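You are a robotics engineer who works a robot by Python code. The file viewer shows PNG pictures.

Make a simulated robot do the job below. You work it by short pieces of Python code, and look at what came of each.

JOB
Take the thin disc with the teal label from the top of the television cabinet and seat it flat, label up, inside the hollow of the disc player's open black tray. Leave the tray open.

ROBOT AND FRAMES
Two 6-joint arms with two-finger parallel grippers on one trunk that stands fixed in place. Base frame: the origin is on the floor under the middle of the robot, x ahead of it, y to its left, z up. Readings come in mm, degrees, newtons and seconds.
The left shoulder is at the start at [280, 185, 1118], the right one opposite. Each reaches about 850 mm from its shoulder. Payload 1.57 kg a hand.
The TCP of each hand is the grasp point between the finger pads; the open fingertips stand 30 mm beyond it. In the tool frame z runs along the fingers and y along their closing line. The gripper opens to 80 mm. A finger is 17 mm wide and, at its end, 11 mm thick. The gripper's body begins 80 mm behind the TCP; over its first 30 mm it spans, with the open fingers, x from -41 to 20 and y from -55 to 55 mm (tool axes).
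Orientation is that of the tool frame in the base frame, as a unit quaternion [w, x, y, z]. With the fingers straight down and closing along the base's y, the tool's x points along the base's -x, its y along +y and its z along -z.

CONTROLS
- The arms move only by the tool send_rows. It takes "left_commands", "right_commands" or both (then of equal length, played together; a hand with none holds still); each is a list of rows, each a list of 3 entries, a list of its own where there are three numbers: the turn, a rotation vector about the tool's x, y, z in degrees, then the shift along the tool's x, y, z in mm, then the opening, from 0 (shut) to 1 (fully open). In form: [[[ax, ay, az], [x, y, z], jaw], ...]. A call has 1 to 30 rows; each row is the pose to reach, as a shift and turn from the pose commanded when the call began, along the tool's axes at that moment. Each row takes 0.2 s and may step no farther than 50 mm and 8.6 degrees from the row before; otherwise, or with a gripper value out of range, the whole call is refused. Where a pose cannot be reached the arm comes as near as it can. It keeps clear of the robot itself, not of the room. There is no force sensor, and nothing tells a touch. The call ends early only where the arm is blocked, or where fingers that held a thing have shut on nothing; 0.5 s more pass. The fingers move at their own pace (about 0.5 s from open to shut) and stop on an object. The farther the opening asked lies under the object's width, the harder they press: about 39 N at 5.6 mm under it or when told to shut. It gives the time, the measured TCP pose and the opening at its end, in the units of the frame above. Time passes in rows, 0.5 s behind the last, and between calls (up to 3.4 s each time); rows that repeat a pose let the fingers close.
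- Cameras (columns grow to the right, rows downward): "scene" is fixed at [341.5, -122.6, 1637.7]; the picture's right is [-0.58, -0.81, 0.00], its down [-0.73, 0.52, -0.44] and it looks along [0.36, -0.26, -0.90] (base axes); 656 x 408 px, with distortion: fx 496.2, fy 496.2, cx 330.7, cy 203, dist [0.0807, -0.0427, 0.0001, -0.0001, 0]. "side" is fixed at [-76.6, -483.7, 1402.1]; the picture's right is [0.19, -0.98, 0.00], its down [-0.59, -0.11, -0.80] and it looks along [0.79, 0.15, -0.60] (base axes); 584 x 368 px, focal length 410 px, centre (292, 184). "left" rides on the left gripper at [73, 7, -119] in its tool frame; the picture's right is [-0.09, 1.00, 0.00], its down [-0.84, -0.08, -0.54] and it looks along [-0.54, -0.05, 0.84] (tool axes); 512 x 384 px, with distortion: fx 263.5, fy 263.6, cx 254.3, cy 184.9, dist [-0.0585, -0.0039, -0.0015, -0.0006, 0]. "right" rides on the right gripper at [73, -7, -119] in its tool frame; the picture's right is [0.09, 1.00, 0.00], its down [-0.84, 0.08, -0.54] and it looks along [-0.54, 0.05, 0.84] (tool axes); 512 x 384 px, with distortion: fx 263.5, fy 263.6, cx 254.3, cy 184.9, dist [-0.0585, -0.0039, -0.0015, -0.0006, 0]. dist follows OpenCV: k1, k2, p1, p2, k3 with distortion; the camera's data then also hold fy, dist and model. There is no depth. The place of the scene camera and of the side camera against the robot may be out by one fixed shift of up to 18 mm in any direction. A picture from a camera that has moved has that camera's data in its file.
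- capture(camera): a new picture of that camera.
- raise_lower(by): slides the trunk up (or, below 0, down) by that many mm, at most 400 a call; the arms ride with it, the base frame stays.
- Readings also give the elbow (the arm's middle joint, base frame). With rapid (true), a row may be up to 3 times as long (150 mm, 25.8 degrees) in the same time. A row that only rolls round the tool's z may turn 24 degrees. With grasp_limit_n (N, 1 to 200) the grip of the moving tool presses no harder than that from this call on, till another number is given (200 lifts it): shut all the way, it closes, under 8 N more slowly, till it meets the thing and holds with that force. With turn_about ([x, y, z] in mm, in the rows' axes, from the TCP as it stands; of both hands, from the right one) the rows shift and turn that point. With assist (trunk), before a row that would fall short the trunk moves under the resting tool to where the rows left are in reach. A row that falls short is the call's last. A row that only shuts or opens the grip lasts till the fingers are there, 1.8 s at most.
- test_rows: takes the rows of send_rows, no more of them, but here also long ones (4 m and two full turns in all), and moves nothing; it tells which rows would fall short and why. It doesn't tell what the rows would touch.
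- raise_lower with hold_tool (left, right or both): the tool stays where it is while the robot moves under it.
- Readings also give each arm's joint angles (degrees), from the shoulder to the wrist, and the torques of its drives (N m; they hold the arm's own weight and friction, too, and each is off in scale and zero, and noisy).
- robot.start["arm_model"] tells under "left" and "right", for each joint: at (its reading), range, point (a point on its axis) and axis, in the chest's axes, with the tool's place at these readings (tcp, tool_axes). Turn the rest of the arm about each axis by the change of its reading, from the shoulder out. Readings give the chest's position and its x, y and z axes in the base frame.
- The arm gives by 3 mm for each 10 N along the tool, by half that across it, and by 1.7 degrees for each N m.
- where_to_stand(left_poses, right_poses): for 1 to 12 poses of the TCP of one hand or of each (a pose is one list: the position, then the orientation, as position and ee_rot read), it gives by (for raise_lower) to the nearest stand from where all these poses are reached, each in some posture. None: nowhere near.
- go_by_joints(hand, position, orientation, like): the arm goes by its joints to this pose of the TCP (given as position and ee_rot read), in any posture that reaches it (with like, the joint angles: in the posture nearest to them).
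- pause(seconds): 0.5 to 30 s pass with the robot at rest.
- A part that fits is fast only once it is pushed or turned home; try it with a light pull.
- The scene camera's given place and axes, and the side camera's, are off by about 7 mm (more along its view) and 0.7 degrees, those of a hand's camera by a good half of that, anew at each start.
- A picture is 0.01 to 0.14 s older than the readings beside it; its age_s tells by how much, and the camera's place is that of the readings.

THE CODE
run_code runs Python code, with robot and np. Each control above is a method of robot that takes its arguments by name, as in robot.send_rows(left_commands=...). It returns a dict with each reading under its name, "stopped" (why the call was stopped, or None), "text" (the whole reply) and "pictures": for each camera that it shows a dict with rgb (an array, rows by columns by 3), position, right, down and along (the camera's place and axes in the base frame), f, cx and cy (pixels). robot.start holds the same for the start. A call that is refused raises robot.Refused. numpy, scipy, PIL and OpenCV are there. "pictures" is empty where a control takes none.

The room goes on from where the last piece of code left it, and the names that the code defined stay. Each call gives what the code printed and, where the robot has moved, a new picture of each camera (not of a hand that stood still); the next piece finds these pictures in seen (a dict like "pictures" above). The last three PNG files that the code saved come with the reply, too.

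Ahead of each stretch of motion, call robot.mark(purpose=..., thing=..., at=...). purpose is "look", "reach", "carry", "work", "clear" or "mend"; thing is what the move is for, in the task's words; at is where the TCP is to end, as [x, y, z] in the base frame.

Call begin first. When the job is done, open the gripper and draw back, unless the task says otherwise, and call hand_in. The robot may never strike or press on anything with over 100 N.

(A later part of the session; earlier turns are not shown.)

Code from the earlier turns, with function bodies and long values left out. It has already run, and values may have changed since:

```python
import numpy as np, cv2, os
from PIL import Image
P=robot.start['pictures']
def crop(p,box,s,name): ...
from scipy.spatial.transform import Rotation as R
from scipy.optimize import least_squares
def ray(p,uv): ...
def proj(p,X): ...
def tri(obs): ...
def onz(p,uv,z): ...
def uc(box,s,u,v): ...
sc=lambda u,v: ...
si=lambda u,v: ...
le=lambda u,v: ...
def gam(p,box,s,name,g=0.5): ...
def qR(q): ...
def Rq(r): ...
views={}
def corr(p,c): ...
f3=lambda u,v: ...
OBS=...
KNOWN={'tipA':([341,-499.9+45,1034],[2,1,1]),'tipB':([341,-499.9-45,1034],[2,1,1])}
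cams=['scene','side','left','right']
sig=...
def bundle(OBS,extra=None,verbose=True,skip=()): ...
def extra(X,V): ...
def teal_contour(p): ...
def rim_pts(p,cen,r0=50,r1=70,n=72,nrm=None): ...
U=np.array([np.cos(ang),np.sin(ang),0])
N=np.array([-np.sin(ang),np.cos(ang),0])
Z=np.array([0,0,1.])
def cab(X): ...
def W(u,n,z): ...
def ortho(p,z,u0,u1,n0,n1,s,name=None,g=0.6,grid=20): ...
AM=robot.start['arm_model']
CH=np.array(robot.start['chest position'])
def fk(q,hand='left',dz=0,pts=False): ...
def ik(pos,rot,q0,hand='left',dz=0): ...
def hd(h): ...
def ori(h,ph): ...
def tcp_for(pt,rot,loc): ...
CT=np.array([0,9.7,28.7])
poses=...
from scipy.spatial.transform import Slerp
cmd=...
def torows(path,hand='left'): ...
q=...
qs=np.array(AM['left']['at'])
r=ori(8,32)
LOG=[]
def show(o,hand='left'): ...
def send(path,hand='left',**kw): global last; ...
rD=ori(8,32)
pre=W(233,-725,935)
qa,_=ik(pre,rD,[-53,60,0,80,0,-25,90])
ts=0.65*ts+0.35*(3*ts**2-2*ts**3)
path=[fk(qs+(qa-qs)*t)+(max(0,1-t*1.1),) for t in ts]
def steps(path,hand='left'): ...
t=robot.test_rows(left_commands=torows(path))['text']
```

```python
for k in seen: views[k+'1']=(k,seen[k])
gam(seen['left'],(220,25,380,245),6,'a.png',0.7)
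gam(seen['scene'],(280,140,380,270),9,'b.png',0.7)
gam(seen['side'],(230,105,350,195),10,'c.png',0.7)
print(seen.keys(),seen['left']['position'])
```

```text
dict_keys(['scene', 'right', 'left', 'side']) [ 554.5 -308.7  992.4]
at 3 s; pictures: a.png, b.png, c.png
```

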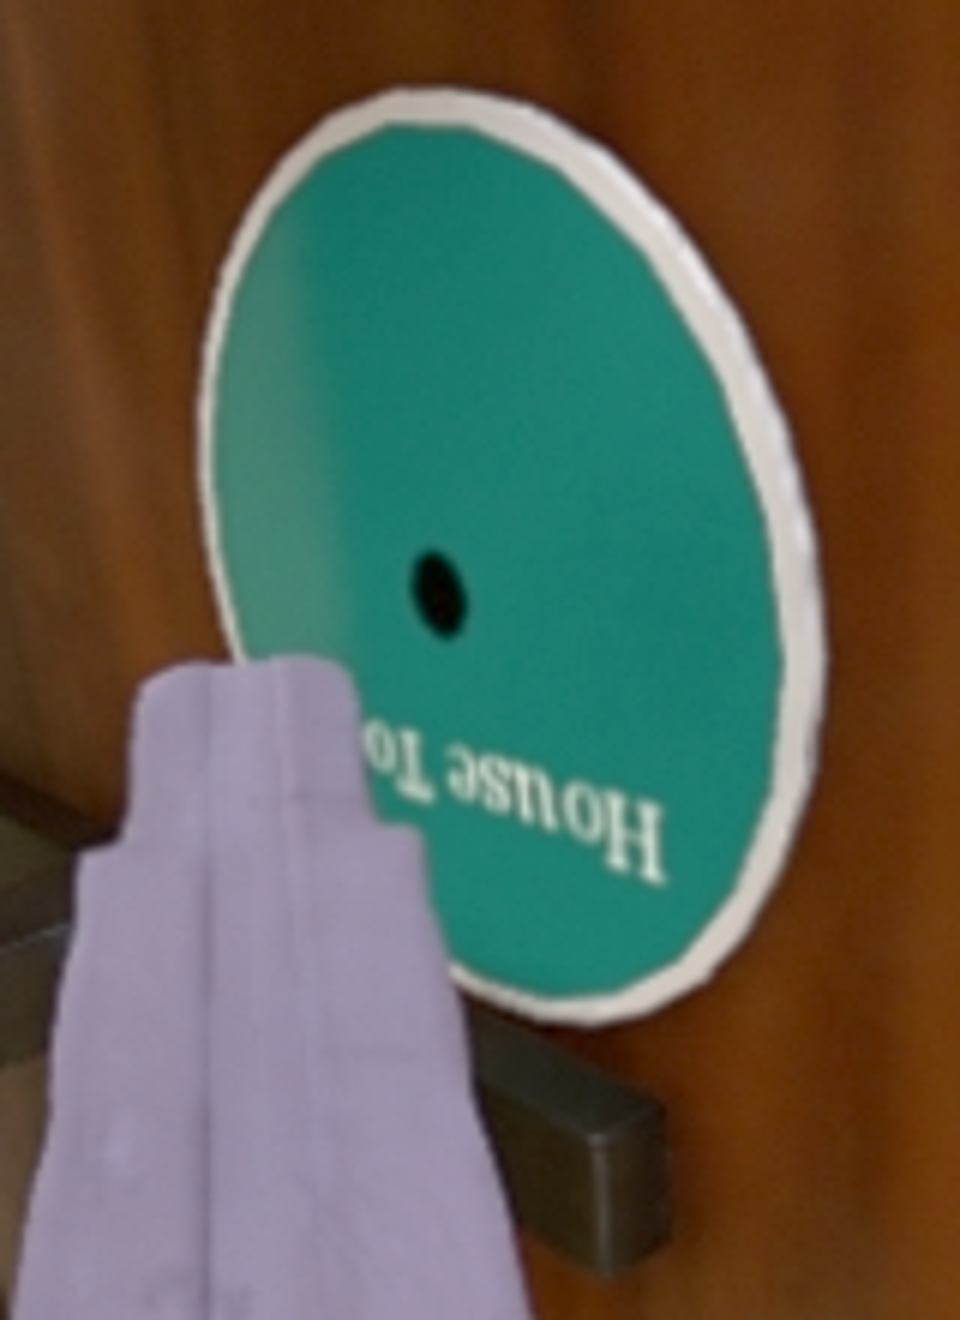

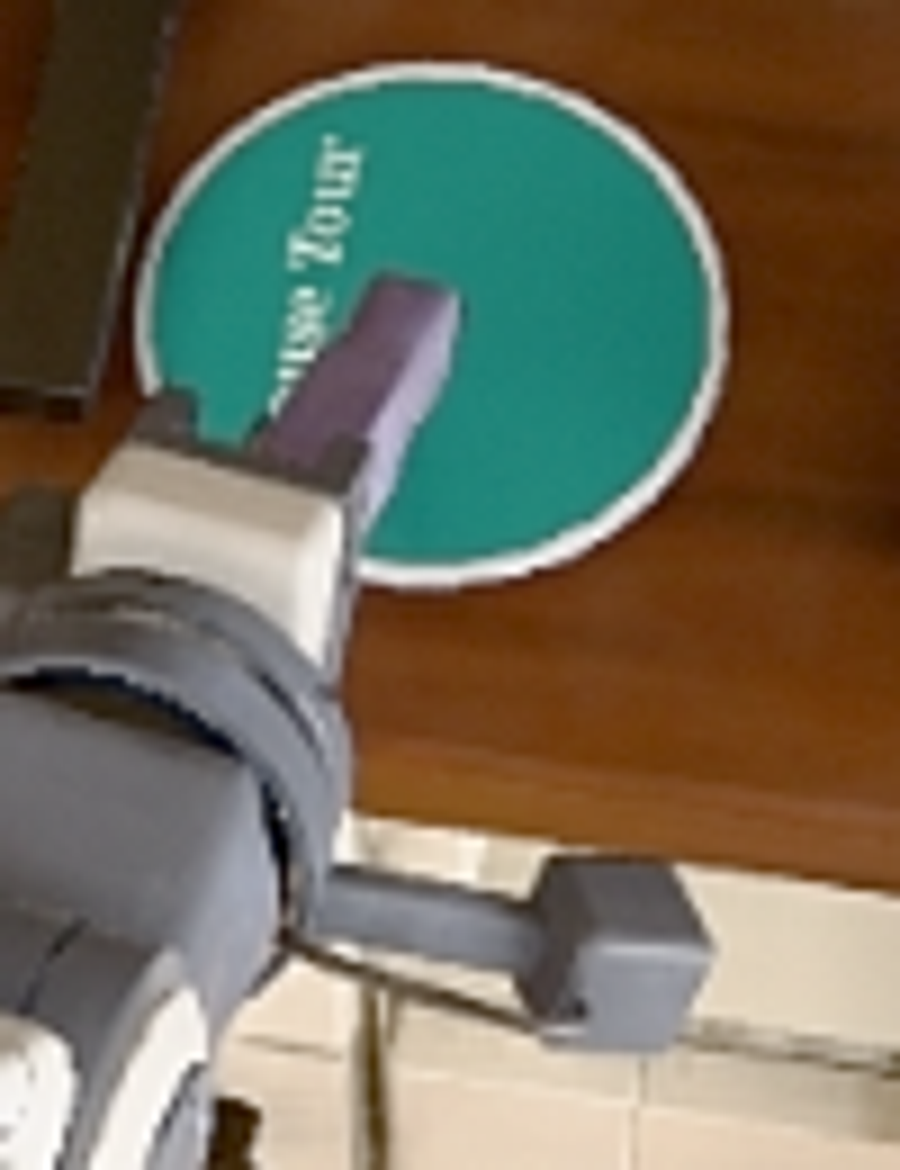

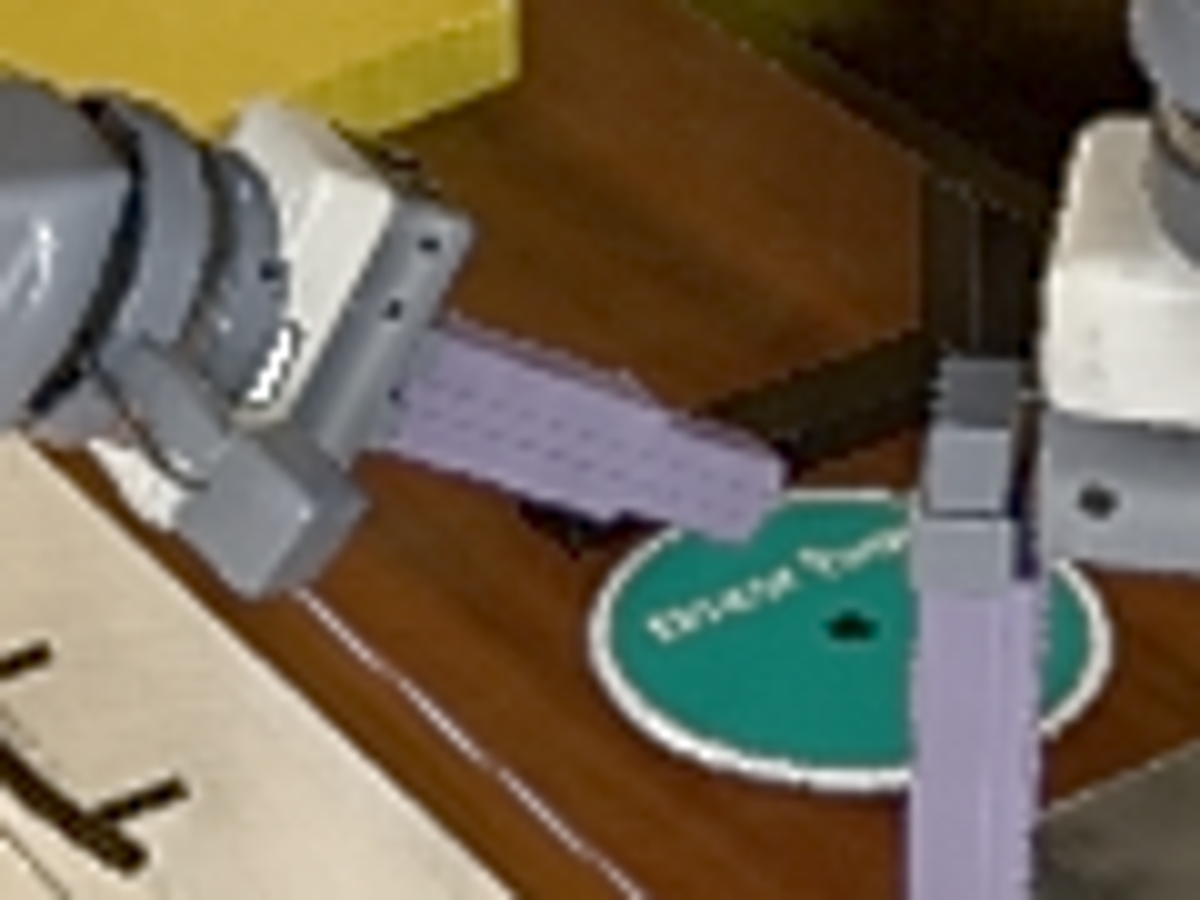

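```python
def pose(o,hand='left'): return np.array(o[hand+'_position']),qR(o[hand+'_ee_rot'])
def tw(ps,loc): return ps[0]+ps[1].apply(loc)
def wt(ps,X): return ps[1].inv().apply(X-ps[0])
L0=pose(robot.start);R0=pose(robot.start,'right');L1=pose(last)
print(wt(L0,P['left']['position']),wt(L1,seen['left']['position']),wt(R0,P['right']['position']))
def darkc(p,uv,r=9,th=None):
    g=p['rgb'].astype(float).mean(2);u,v=int(round(uv[0])),int(round(uv[1]))
    a=g[v-r:v+r+1,u-r:u+r+1];bg=np.median(np.concatenate([a[0],a[-1],a[:,0],a[:,-1]]))
    from scipy.ndimage import binary_fill_holes,binary_closing
    w=binary_fill_holes(binary_closing(a<bg*0.62));yy,xx=np.mgrid[-r:r+1,-r:r+1]
    return (u+(w*xx).sum()/w.sum(),v+(w*yy).sum()/w.sum())
sl=[darkc(P['left'],f3(*x),17) for x in [(322,955),(526,951),(1068,924),(1292,906)]]
sr=[darkc(P['right'],f3(*x),16) for x in [(363,847),(563,862),(1042,889),(1223,894)]]
print(sl,sr)
l1=lambda u,v:uc((220,25),6,u,v)
OBS['disc0']['left1']=l1(439,594)
OBS['tipU']={'left1':l1(140,673),'scene1':uc((280,140),9,450,286),'side1':uc((230,105),10,783,466)}
OBS['tipL']={'left1':l1(350,660),'side1':uc((230,105),10,752,541)}
KNOWN['tipU']=(tw(L1,[7.5,-10,29]),[1,1,1]);KNOWN['tipL']=(tw(L1,[7.5,10,29]),[1,1,1])
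OBS['footR']={'left1':l1(597,1137),'scene0':uc((285,135),12,58,580),'side0':uc((280,140),14,103,232)}
OBS['h2']['left1']=(476.5,274.5);OBS['post2']['left1']=(447.5,277.5)
def toolcam(p,ps):
    q=dict(p);q['position']=wt(ps,p['position'])
    for k in('right','down','along'):q[k]=ps[1].inv().apply(p[k])
    return q
def bundle2(OBS,extra=None,verbose=True):
    names=list(OBS)
    X0=[tri([(views[v][1],np.array(uv)) for v,uv in OBS[n].items()])[0] for n in names]
    def un(x): return {c:x[6*i:6*i+6] for i,c in enumerate(cams)},{n:x[28+3*i:31+3*i] for i,n in enumerate(names)},x[24:28]
    used=set(v for n in names for v in OBS[n])
    def res(x):
        C,X,s=un(x); r=[C[c]/sig[c] for c in cams]
        V={v:corr(p,C[c]) for v,(c,p) in views.items() if v in used}
        for n in names:
            for v,uv in OBS[n].items(): r.append((proj(V[v],X[n])-uv)/(0.8 if v.startswith('left') and v!='left0' else 0.5))
            if n in KNOWN: r.append((X[n]-KNOWN[n][0])/KNOWN[n][1])
        S=np.array([[s[0],y,s[1]] for y in(-s[3],-s[2],s[2],s[3])])
        r.append((proj(V['left0'],tw(L0,S))-sl).ravel()/.5);r.append((proj(V['right0'],tw(R0,S))-sr).ravel()/.5)
        r.append((proj(V['side0'],tw(R0,S[[3,2,0]]))-[uc((270,130),5,347,124),uc((270,130),5,414,131),uc((270,130),5,648,154)]).ravel()/.5)
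        r.append((proj(V['left0'],tw(L0,[[7.5,-39.9,30],[7.5,39.9,30]]))-[f3(583,426),f3(988,390)]).ravel()/1)
        r.append((proj(V['right0'],tw(R0,[[7.5,-39.9,30],[7.5,39.9,30]]))-[f3(579,382),f3(968,418)]).ravel()/1)
        if extra: r.append(np.array(extra(X,V)))
        return np.concatenate(r)
    s=least_squares(res,np.concatenate([np.zeros(24),[15,-70,20,36]]+X0),loss='soft_l1',f_scale=1.5,x_scale='jac')
    C,X,sp=un(s.x); sd=np.sqrt(np.diag(np.linalg.inv(s.jac.T@s.jac)));Cs,Xs,_=un(sd)
    V={v:corr(p,C[c]) for v,(c,p) in views.items()}
    if verbose:
        print('screws',sp.round(1),'cost',s.cost,len(s.fun))
        for c in cams: print(c,C[c].round(2),Cs[c].round(2))
        for n in names: print(n,cab(X[n]).round(1),Xs[n].round(1),{v:(proj(V[v],X[n])-uv).round(1).tolist() for v,uv in OBS[n].items()})
    return C,X,V
C,X,V=bundle2(OBS,extra)
o_=rim_pts(V['left1'],X['disc0'],n=24);print(o_[:,2].round(1))
ortho(V['left1'],X['disc0'][2]-2,100,340,-860,-620,4,'a.png')
```

```text
[  73.38861702    5.88297723 -118.08861702] [  74.7810798     5.52322765 -120.61887937] [  72.25885524   -6.6        -120.64475886]
[(np.float64(107.0801282051282), np.float64(318.18910256410254)), (np.float64(174.9135446685879), np.float64(317.04899135446686)), (np.float64(355.39294710327454), np.float64(308.1712846347607)), (np.float64(429.9212598425197), np.float64(301.81102362204723))] [(np.float64(120.59363957597174), np.float64(282.4911660777385)), (np.float64(187.5053003533569), np.float64(287.62544169611306)), (np.float64(346.81609195402297), np.float64(296.1111111111111)), (np.float64(406.93589743589746), np.float64(297.8205128205128))]
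screws [ 16.8 -86.8  18.5  33.7] cost 25.62023742378952 191
scene [ -0.39 -16.33 -10.04   0.28   0.43   0.32] [4.37 4.73 3.48 0.29 0.27 0.14]
side [ 7.62 -3.74  3.5   0.32 -0.3   0.15] [1.31 1.46 3.12 0.11 0.09 0.16]
left [-1.9   4.58  4.5  -0.04 -0.39  0.04] [0.14 0.55 0.81 0.13 0.09 0.09]
right [-1.99  3.32 -0.77 -0.68  0.06 -0.06] [0.19 0.57 0.82 0.15 0.09 0.11]
disc0 [ 229.5 -779.3  868.5] [1.3 0.8 1.4] {'scene0': [-0.2, -0.3], 'side0': [-0.1, 0.1], 'left0': [-0.2, 0.3], 'left1': [0.8, -0.3]}
knob [ 267.6 -679.1  588.6] [1.6 1.1 2.3] {'scene0': [-0.0, -0.0], 'side0': [0.1, 0.2], 'left0': [-0.1, 0.4], 'right0': [0.3, -0.3]}
post1 [ 509.6 -702.8  733.5] [1.9 1.1 1.9] {'scene0': [-0.3, 0.1], 'side0': [0.1, 0.2], 'left0': [-0.2, 0.1]}
post2 [ 429.  -702.3  733.5] [1.5 0.8 1.9] {'scene0': [-0.1, 0.1], 'side0': [-0.1, -0.1], 'left0': [-0.1, -0.3], 'left1': [-0.4, 0.1]}
h1 [ 533.7 -676.6  730.6] [1.9 1.1 1.9] {'scene0': [0.2, -0.2], 'side0': [0.0, 0.4], 'left0': [0.4, 0.1]}
h2 [ 408.6 -677.1  730.5] [1.4 0.8 1.9] {'scene0': [-0.0, -0.4], 'side0': [-0.2, -0.0], 'left0': [-0.2, -0.2], 'left1': [0.1, 0.3]}
y1 [ 712.3 -843.4  888.6] [3.6 1.7 2.2] {'scene0': [-0.0, 0.2], 'side0': [0.3, -0.4]}
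y2 [ 514.  -871.4  888.6] [2.9 1.2 2.2] {'scene0': [0.1, 0.0], 'side0': [-0.1, -0.2]}
y3 [ 694.2 -717.1  888.6] [3.  1.7 2.2] {'scene0': [0.0, 0.0], 'side0': [-0.0, -0.1]}
y4 [ 495.3 -748.2  888.6] [2.4 1.2 2.2] {'scene0': [-0.2, 0.0], 'side0': [0.2, 0.4]}
cab [ 723.6 -685.8  864.9] [3.  1.8 2.3] {'scene0': [0.1, -0.0], 'side0': [-0.3, -0.4]}
fpL [  66.7 -633.7  684.6] [1.6 0.9 2.6] {'scene0': [0.0, -0.4], 'side0': [-0.0, 0.2], 'right0': [0.3, -0.1]}
fpR [ -78.7 -631.8  684.6] [1.6 0.9 2.6] {'scene0': [0.1, 0.8], 'side0': [0.0, -0.1], 'right0': [-0.3, 0.5]}
foot [ 303.8 -743.9  879.2] [1.9 0.9 2.2] {'scene0': [-0.1, 0.1], 'side0': [0.2, -0.1]}
tipA [ -81.2 -561.5 1033.7] [0.6 0.4 0.9] {'side0': [0.1, -0.1], 'right0': [-0.0, -0.0]}
tipB [-145.6 -626.1 1033.5] [0.6 0.4 0.9] {'side0': [-0.2, -0.4], 'right0': [-0.0, -0.1]}
fl1 [ 8.138e+02 -2.912e+02  3.000e-01] [3.4 2.9 2.9] {'left0': [0.1, -0.1], 'right0': [-0.2, 0.0]}
fl2 [ 8.116e+02 -3.702e+02 -1.000e-01] [3.5 2.9 2.9] {'left0': [-0.0, -0.0], 'right0': [0.0, 0.0]}
tipU [ 220.5 -753.4  926.3] [0.8 0.6 0.6] {'left1': [0.4, 0.7], 'scene1': [0.6, -0.2], 'side1': [0.3, -0.0]}
tipL [ 222.3 -743.4  908.5] [0.8 0.6 0.7] {'left1': [-0.6, -0.1], 'side1': [-0.8, 0.4]}
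footR [ 292.6 -744.3  879.7] [1.8 0.6 1.5] {'left1': [-0.0, -0.4], 'scene0': [-0.2, 0.2], 'side0': [-0.0, -0.3]}
[70.  58.  68.6 60.2 60.2 60.2 60.6 60.  60.4 61.2 60.8 60.8 60.4 59.8
 59.2 59.4 59.4 59.6 60.4 60.6 61.  61.2 61.  69.8]
at 3 s; pictures: a.png
```

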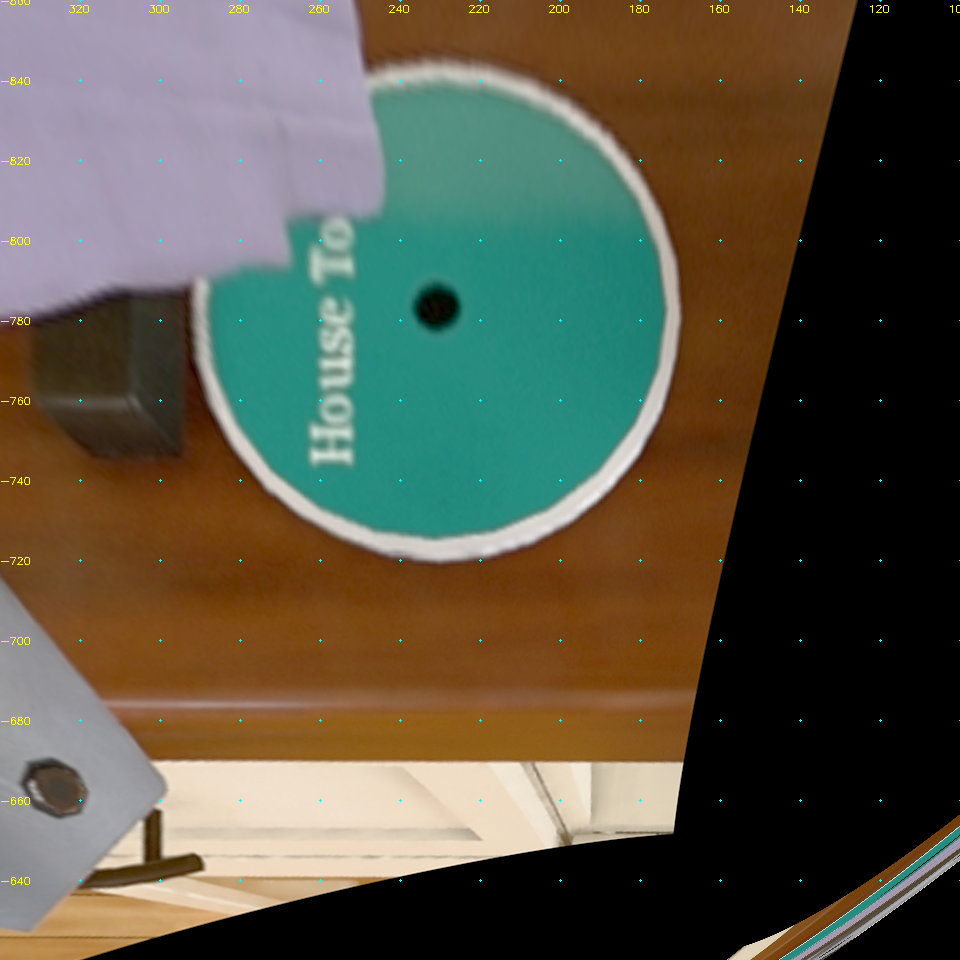

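```python
from scipy.interpolate import CubicSpline,PchipInterpolator
def smooth(t): return 3*t**2-2*t**3
def curve(keys,n,hand='left',j0=0,ease=0.6):
    # keys: (fraction, pos, rot, jaw)
    ks=[(0,)+cmd[hand]+(j0,)]+keys;f=[k[0] for k in ks]
    ps=PchipInterpolator(f,cab(np.array([k[1] for k in ks])));sl_=Slerp(f,R.concatenate([k[2] for k in ks]))
    t=np.linspace(0,1,n+1)[1:];t=np.clip((1-ease)*t+ease*smooth(t),0,1)
    return [(W(*ps(x)),sl_(x),float(np.interp(x,f,[k[3] for k in ks]))) for x in t]
CT=np.array([0,10.7,28.1])
pA=tcp_for(W(230,-772,866.5),rD,CT);print(cab(pA))
path=curve([(0.6,pA+Z*10,rD,0),(1,pA,rD,0)],8)
robot.mark(purpose='reach',thing='thin disc with the teal label',at=pA.tolist())
o=send(path)
```

```text
[ 232.52738565 -754.01671665  890.46484595]
t 5.2 stopped None | tcp [ 231.3 -756.   894.9] err [-1.2 -2.   4.4] rot err [ 0.38  0.24 -0.  ] w 0.1
 q [-52.9, 63.6, 0.0, 82.1, -0.8, -24.0, 90.7] tau [-0.34, -14.62, 0.47, -2.94, 0.13, 0.1, 0.1] chest [279.9, -0.2, 1117.4]
at 5 s; pictures: scene, left, side
```

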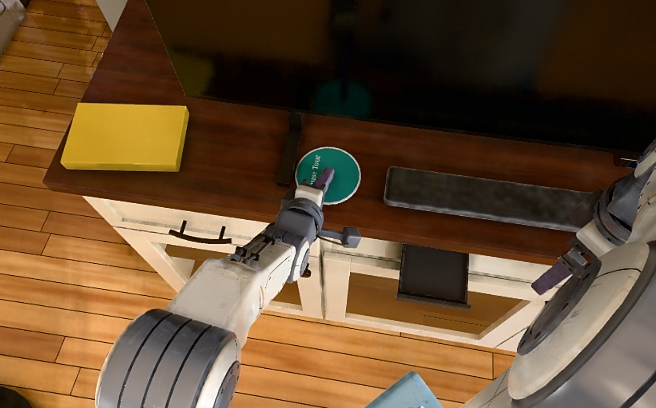

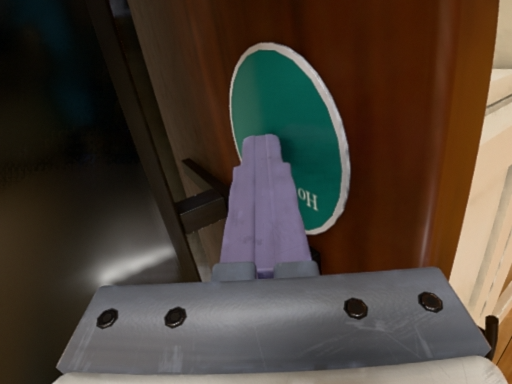

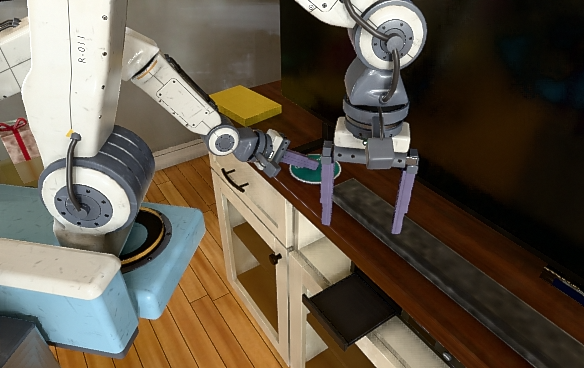

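```python
MT=np.array([73,7,-119.])
def camR(p): return R.from_matrix(np.stack([p['right'],p['down'],p['along']],1))
RM=R.concatenate([L0[1].inv()*camR(P['left']),L1[1].inv()*camR(views['left1'][1]),pose(last)[1].inv()*camR(seen['left'])]).mean()
def campose(p):
    r=camR(p)*RM.inv();return p['position']-r.apply(MT),r
print(cab(campose(seen['left'])[0]))
for k in seen: views[k+'2']=(k,seen[k])
pB=pA+N*71-U*5
path=curve([(1,pB,rD,0)],11)
robot.mark(purpose='work',thing='thin disc with the teal label: slide it over the cabinet edge',at=pB.tolist())
o=send(path)
```

```text
[ 229.37207239 -755.7265839   894.17699654]
t 7.8 stopped None | tcp [ 228.  -686.2  893.8] err [ 0.5 -3.2  3.3] rot err [0.79 0.33 0.16] w 0.1
 q [-54.8, 56.7, 0.0, 101.5, 2.1, -36.9, 89.2] tau [-0.29, -13.4, 0.27, -1.44, -0.01, 0.43, 0.17] chest [280.0, -0.3, 1117.3]
at 8 s; pictures: scene, left, side
```

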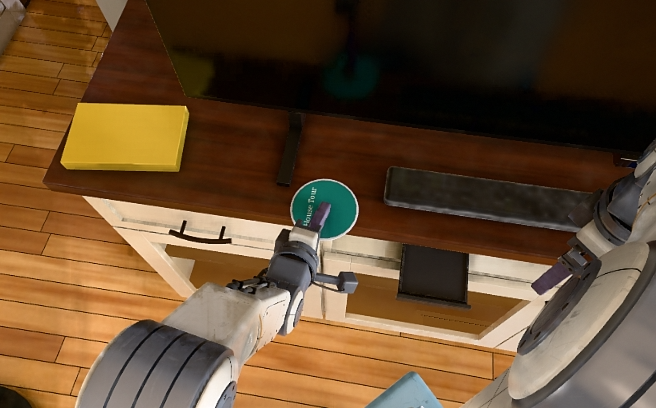

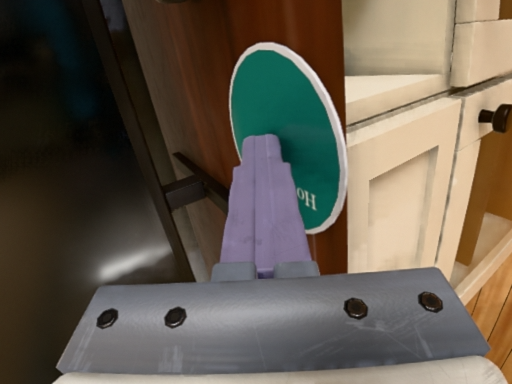

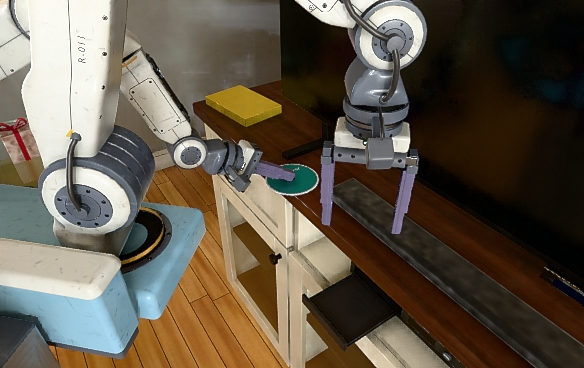

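```python
for k in seen: views[k+'3']=(k,seen[k])
def cs(k): return corr(seen[k],C[k])
def label_edge(p):
    # points where teal meets the white rim
    a=p['rgb'].astype(np.float32);s=4
    b=cv2.resize(a,None,fx=s,fy=s,interpolation=cv2.INTER_CUBIC)
    m=((b[...,1]-b[...,0]>22)&(b[...,1]>45)&(b[...,0]<95)).astype(np.uint8)
    cn,_=cv2.findContours(m,cv2.RETR_EXTERNAL,cv2.CHAIN_APPROX_NONE)
    pts=np.concatenate([c[:,0] for c in cn if cv2.contourArea(c)>600])
    wh=((b.min(2)>135)&(b[...,0]>=b[...,2]-8)&(b[...,1]>=b[...,2]-10)).astype(np.uint8);wh=cv2.dilate(wh,np.ones((13,13)))
    pts=pts[wh[pts[:,1],pts[:,0]]>0]
    return (pts[::4]+.5)/s-.5
def fit_disc(ps,c0,nrm=Z,rad=None,fixz=False,freen=False):
    E=[(p,ray(p,label_edge(p))) for p in ps]
    def f(x):
        c=x[:3];n=nrm+(x[4]*U+x[5]*N);n=n/np.linalg.norm(n);r=[]
        for p,v in E:
            Xp=p['position']+v*(((c-p['position'])@n)/(v@n))[:,None]
            r.append(np.linalg.norm(Xp-c,axis=1)-x[3])
        r.append([(x[3]-(rad or 56.4))*(300 if rad else .01),(x[2]-c0[2])*(300 if fixz else .01),x[4]*(1 if freen else 1e5),x[5]*(1 if freen else 1e5)])
        return np.concatenate(r)
    s=least_squares(f,np.r_[c0,56.4,0,0],loss='soft_l1',f_scale=.5,x_scale='jac')
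    n=nrm+(s.x[4]*U+s.x[5]*N)
    return s.x[:3],s.x[3],n/np.linalg.norm(n),np.median(abs(s.fun))
V={v:corr(p,C[c]) for v,(c,p) in views.items()}
for vs,c0 in ((['scene0','left0','left1','side0'],X['disc0']),(['scene2','left2'],X['disc0']),(['scene3','left3','side3'],W(225,-709,868.5))):
    c,r,n,e=fit_disc([V[v] for v in vs],c0);print(vs,cab(c).round(1),r,e)
print(cab(campose(seen['left'])[0]))
ortho(V['scene3'],866,100,340,-800,-600,4,'a.png')
gam(seen['left'],(220,25,380,245),6,'b.png',0.7)
```

```text
['scene0', 'left0', 'left1', 'side0'] [ 229.8 -778.6  869.3] 55.689156502767474 0.3673715731092564
['scene2', 'left2'] [ 229.  -779.3  869.5] 55.304340813711235 0.19269954559966607
['scene3', 'left3', 'side3'] [ 224.1 -711.2  869.5] 55.17031738332025 0.2628650601630085
[ 224.69092676 -687.13744734  893.6531718 ]
at 8 s; pictures: a.png, b.png
```

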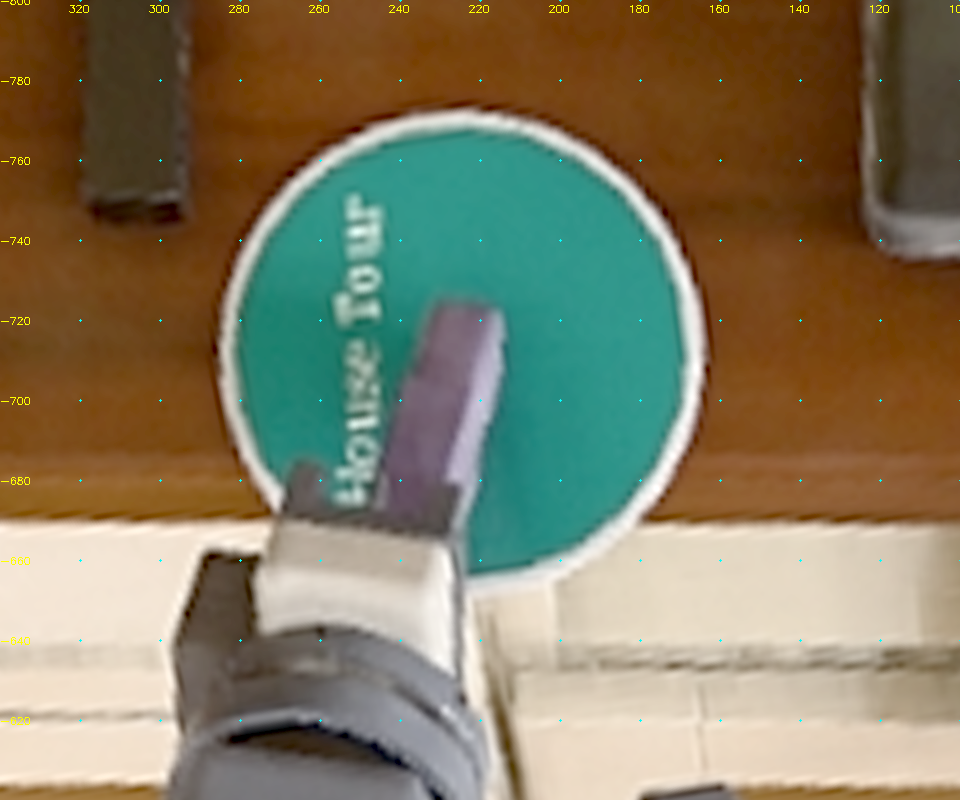

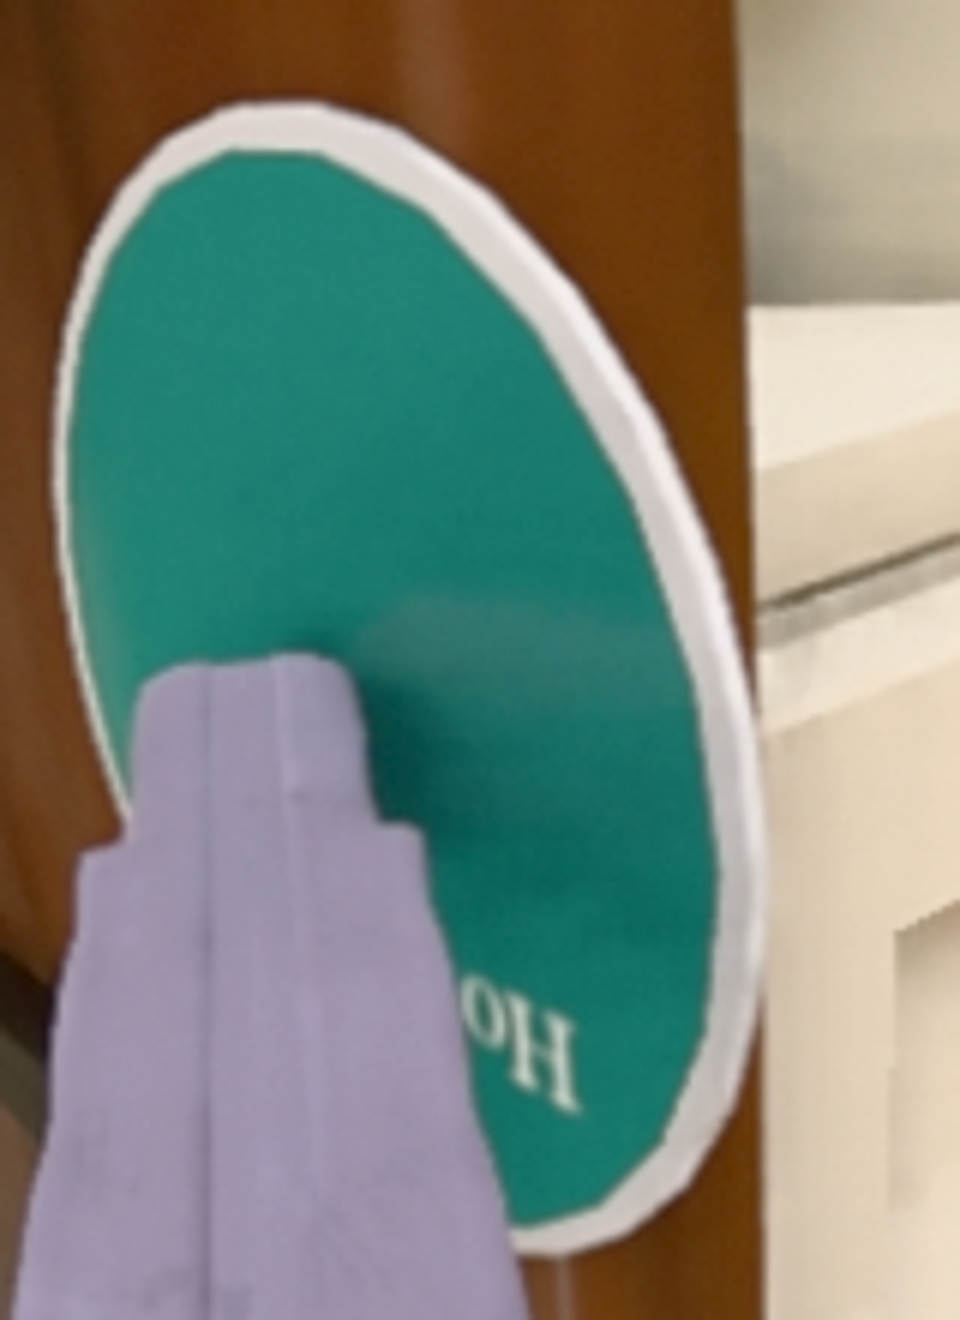

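```python
TIP=np.array([0,0,30.])
def K(f,tip,h,ph,j): r=ori(h,ph);return (f,tcp_for(tip,r,TIP),r,j)
DC=W(224.3,-711.2,868.6);H=11
def at(d,z): p=DC-hd(H)*d;p[2]=z;return p
keys=[K(.14,at(7,891),8,30,0),K(.45,at(60,897),10,14,.1),K(.6,at(78,886),H,6,.3),K(.76,at(75,869.5),H,0,.38),K(1,at(44,868.6),H,0,.38)]
path=curve(keys,19,ease=.4)
print(steps(path));t=robot.test_rows(left_commands=torows(path))['text'];print(t)
if 'every row' in t:
    robot.mark(purpose='reach',thing='overhanging rim of the thin disc',at=path[-1][0].tolist())
    o=send(path)
```

```text
(np.float64(13.495687658609166), np.float64(3.39302518676567))
every row is in reach
t 11.9 stopped None | tcp [ 236.8 -640.4  868.4] err [-1.6 -1.9 -0.2] rot err [ 0.01  0.05 -0.26] w 29.1
 q [-52.9, 76.4, 0.0, 105.1, -3.2, -91.6, 90.2] tau [-0.23, -15.82, 0.38, -2.23, 0.15, -0.89, 0.19] chest [280.1, -0.3, 1117.3]
at 12 s; pictures: scene, left, side
```

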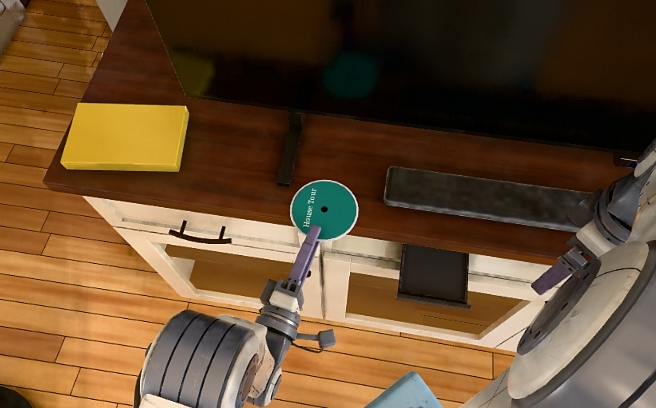

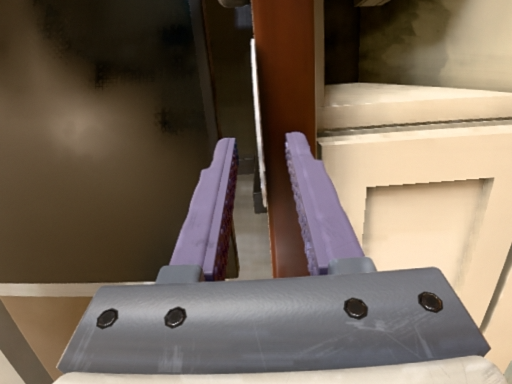

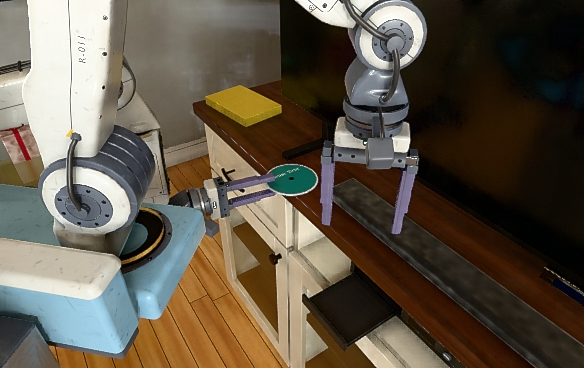

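```python
for k in seen: views[k+'4']=(k,seen[k])
L4=campose(seen['left']);print(cab(L4[0]))
pl=cs('left')
def overlay(p,box,s,polys,name,g=.7):
    a=p['rgb'][box[1]:box[3],box[0]:box[2]];im=cv2.resize((255*(a/255.)**g).astype(np.uint8),None,fx=s,fy=s,interpolation=cv2.INTER_CUBIC)
    for pts,col in polys:
        uv=(proj(p,np.array(pts))-box[:2]+.5)*s-.5
        for x in uv: cv2.circle(im,(int(round(x[0])),int(round(x[1]))),2,col,-1)
    Image.fromarray(im).save(name)
def circ(c,n=Z,r=60,m=72):
    a=np.cross(n,U);a/=np.linalg.norm(a);b=np.cross(n,a);t=np.linspace(0,2*np.pi,m,endpoint=False)[:,None]
    return c+r*(a*np.cos(t)+b*np.sin(t))
mid=tw(L4,[[8,0,z] for z in range(-40,31,10)])
overlay(pl,(200,30,330,220),6,[(circ(DC,m=36),(255,0,0)),(mid,(0,255,0))],'a.png')
c,r,n,e=fit_disc([cs('scene'),cs('side')],DC+Z,fixz=True);print(cab(c),r,e,wt(L4,c))
gam(seen['left'],(220,110,320,210),10,'b.png',.8)
```

```text
[ 234.89302674 -639.33748955  867.6869167 ]
[ 224.4470191  -708.47515438  869.59984723] 55.73738026154884 0.3989474514545819 [-3.18831246 -1.90146937 69.84994027]
at 12 s; pictures: a.png, b.png
```

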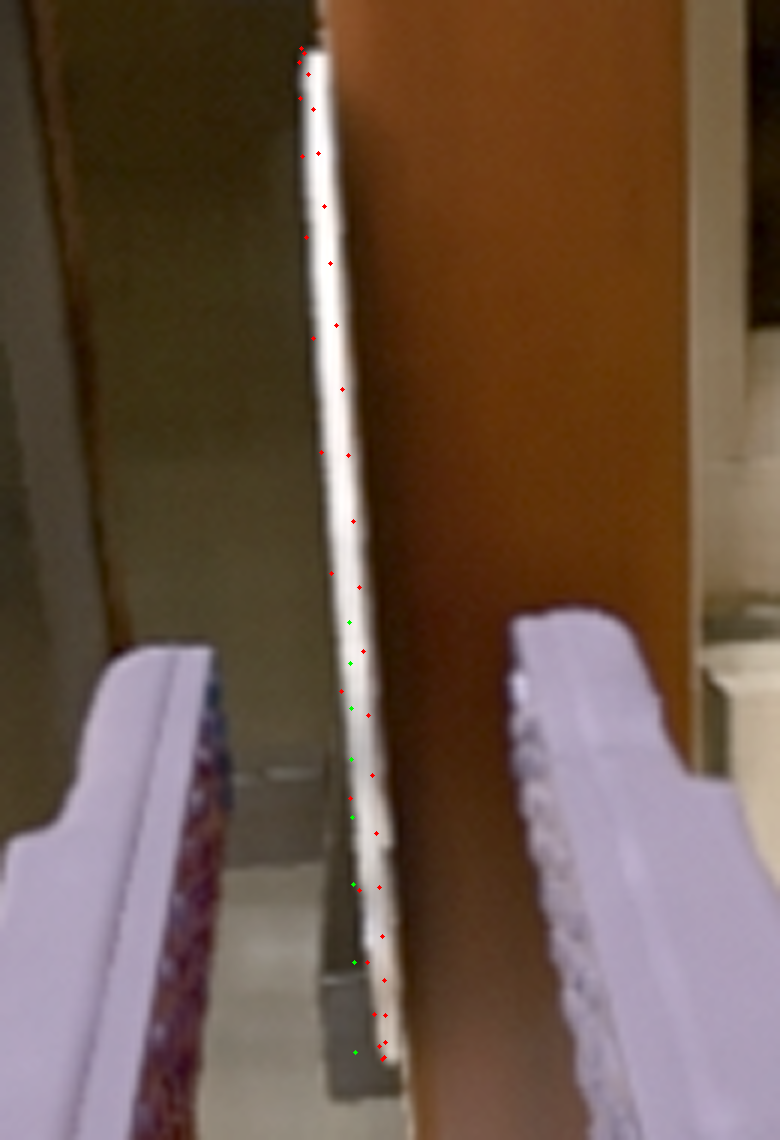

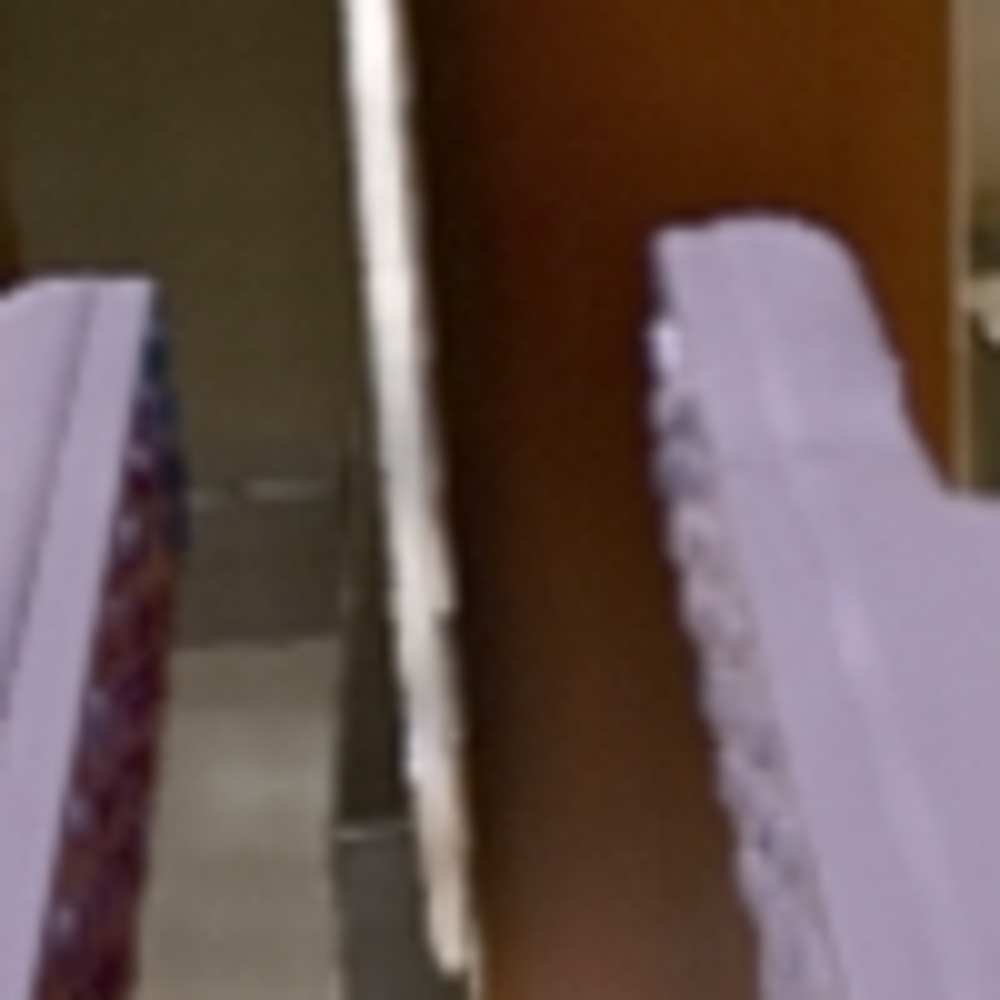

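```python
p,r=cmd['left'];p=p+Z*0.8
robot.mark(purpose='reach',thing='thin disc with the teal label: pinch its rim',at=p.tolist())
o=send([(p,r,0.15),(p,r,0),(p,r,0),(p,r,0)],grasp_limit_n=18)
```

```text
t 13.9 stopped None | tcp [ 237.1 -639.9  868.8] err [-1.3 -1.3 -0.6] rot err [ 0.19  0.13 -0.23] w 0.7
 q [-52.8, 76.3, 0.0, 105.1, -3.4, -91.5, 90.2] tau [0.4, -15.64, 0.41, -2.11, 0.12, -0.8, 0.15] chest [280.0, -0.3, 1117.3]
at 14 s; pictures: scene, left, side
```

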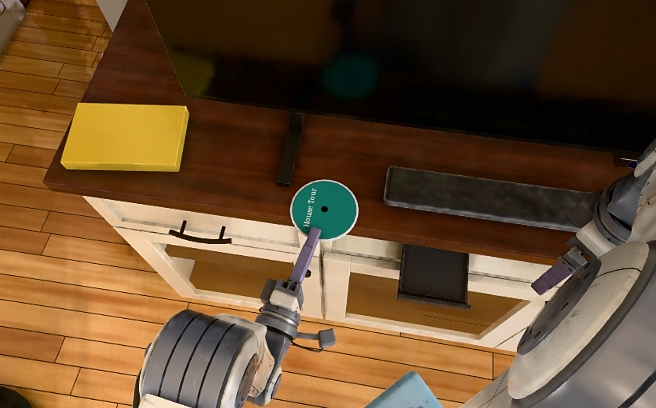

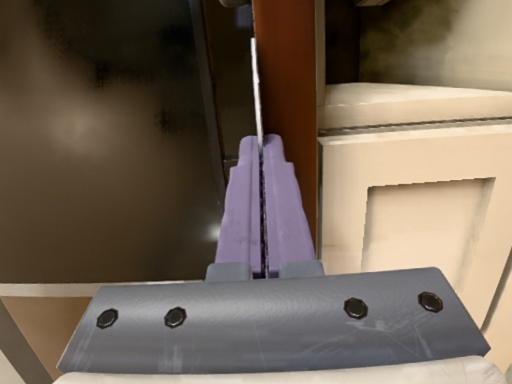

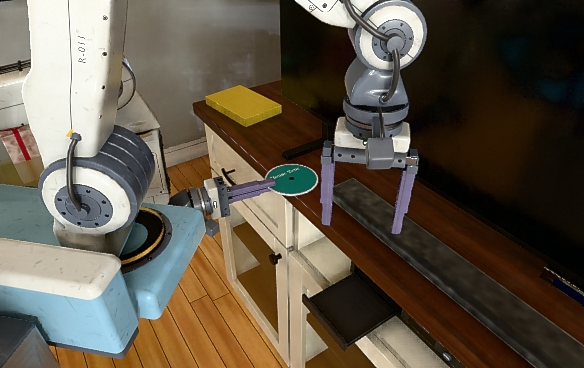

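```python
for k in seen: views[k+'5']=(k,seen[k])
L5=campose(seen['left'])
c,r,n,e=fit_disc([cs('scene'),cs('side')],DC+Z,fixz=True);print(cab(c),r,e,wt(L5,c))
DL=np.array([-1.,0,71.5])
def KD(f,c,h,ph,j=0): r=ori(h,ph);return (f,tcp_for(c,r,DL),r,j)
keys=[KD(.18,W(222,-703,884),12,0),KD(.6,W(175,-640,888),27,3),KD(1,W(108,-603,886),45,8)]
path=curve(keys,13,ease=.5)
print(steps(path));t=robot.test_rows(left_commands=torows(path))['text'];print(t)
print(ik(path[-1][0],path[-1][1],last['left_joint angles'])[0].round())
if 'every row' in t:
    robot.mark(purpose='carry',thing='thin disc with the teal label',at=(path[-1][0]-Z*160).tolist())
    o=send(path)
```

```text
[ 224.26886987 -708.99514476  869.59985588] 55.56744661468445 0.4592930616891948 [-2.79310248 -0.85703789 68.44270656]
(np.float64(17.793891185176484), np.float64(4.2290959862662545))
every row is in reach
[-47.  66.   0. 119. -42. -85.  87.]
t 17.0 stopped None | tcp [ 156.2 -553.   895.7] err [-1.2 -0.8 -0.3] rot err [ 0.3  -0.09  0.08] w 0.7
 q [-47.6, 66.0, 0.0, 118.4, -42.1, -85.6, 87.0] tau [-0.41, -14.69, 0.31, -1.58, -0.07, -1.01, 0.14] chest [280.1, -0.3, 1117.3]
at 17 s; pictures: scene, left, side
```

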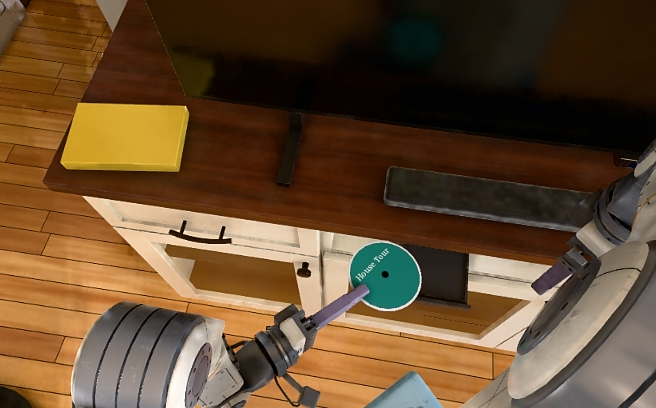

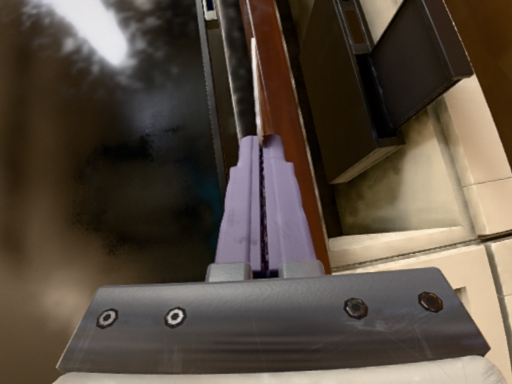

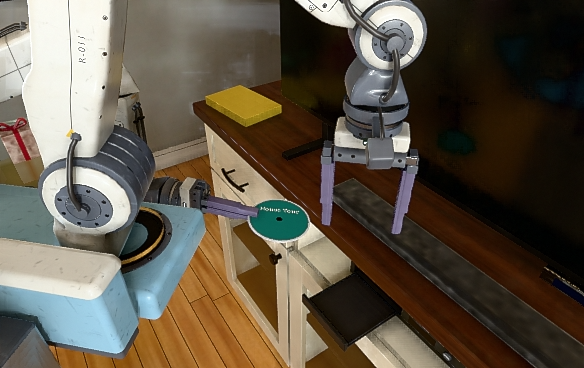

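```python
for k in seen: views[k+'6']=(k,seen[k])
L6=campose(seen['left'])
c,r,n,e=fit_disc([cs('scene'),cs('side')],tw(L6,DL),nrm=L6[1].apply([0,-1,0]));print(cab(c),r,e,wt(L6,c))
if cab(c)[1]-60>-672:
    o=robot.raise_lower(by=-155);last=o
    for h in cmd: cmd[h]=(cmd[h][0]-Z*155,cmd[h][1])
    show(o);show(o,'right')
```

```text
[ 107.66212546 -601.9583913   886.78137379] 55.79731669909753 0.4573173065978686 [-1.4761248  -0.44794706 67.71663135]
t 19.2 stopped None | tcp [ 156.3 -553.   742.8] err [-1.  -0.8  1.8] rot err [ 0.3 -0.  -0. ] w 0.7
 q [-47.5, 65.6, 0.0, 118.6, -42.2, -85.3, 87.2] tau [0.3, -14.4, 0.37, -2.12, -0.08, -1.03, 0.13] chest [280.7, -1.1, 962.0]
t 19.2 stopped None | tcp [-109.5 -600.3  910.3] err [-1.6 -1.2  1.3] rot err [-0.   -0.   -0.11] w 79.9
 q [78.0, 6.1, 0.0, 121.6, 0.0, 52.2, -78.0] tau [0.35, -5.1, 0.2, -6.14, -0.16, -0.04, -0.02] chest [280.7, -1.1, 962.0]
at 19 s; pictures: scene, right, left, side
```

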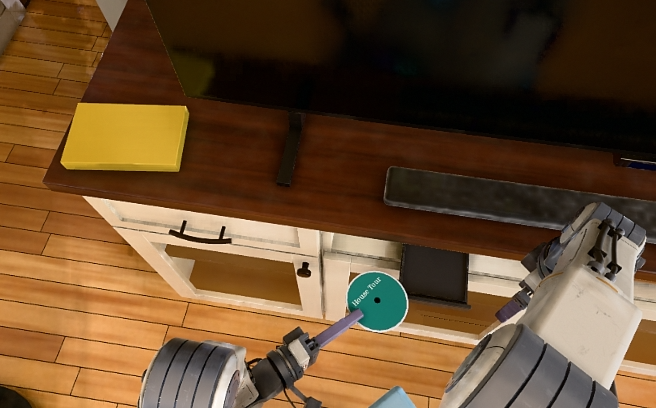

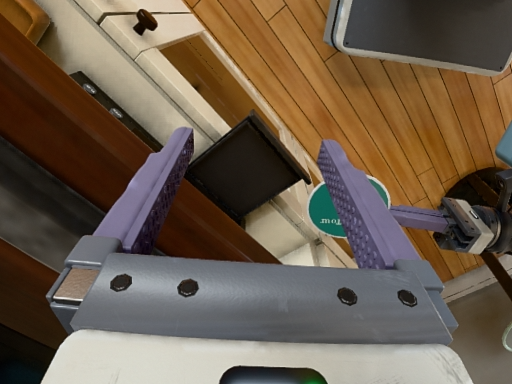

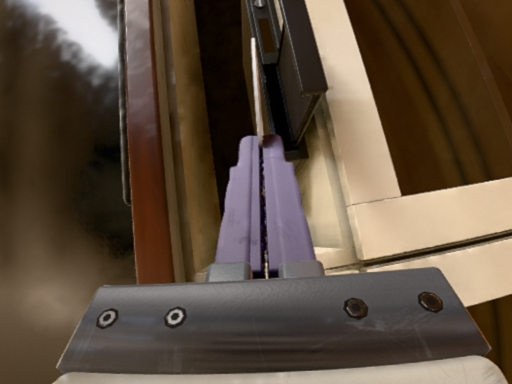

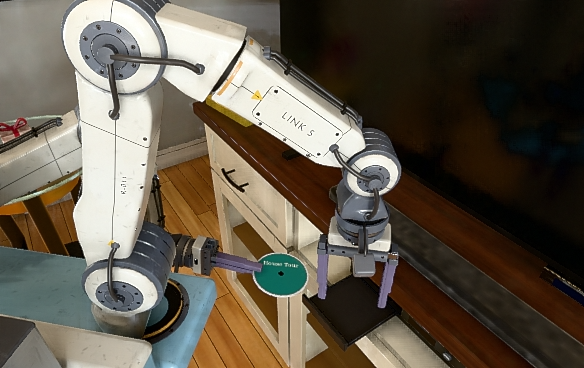

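```python
for k in seen: views[k+'7']=(k,seen[k])
gam(seen['left'],(235,0,345,175),7,'a.png',.45)
gam(seen['right'],(175,100,320,235),8,'b.png',.45)
gam(views['left6'][1],(330,0,490,170),7,'c.png',.45)
```

```text
at 19 s; pictures: a.png, b.png, c.png
```

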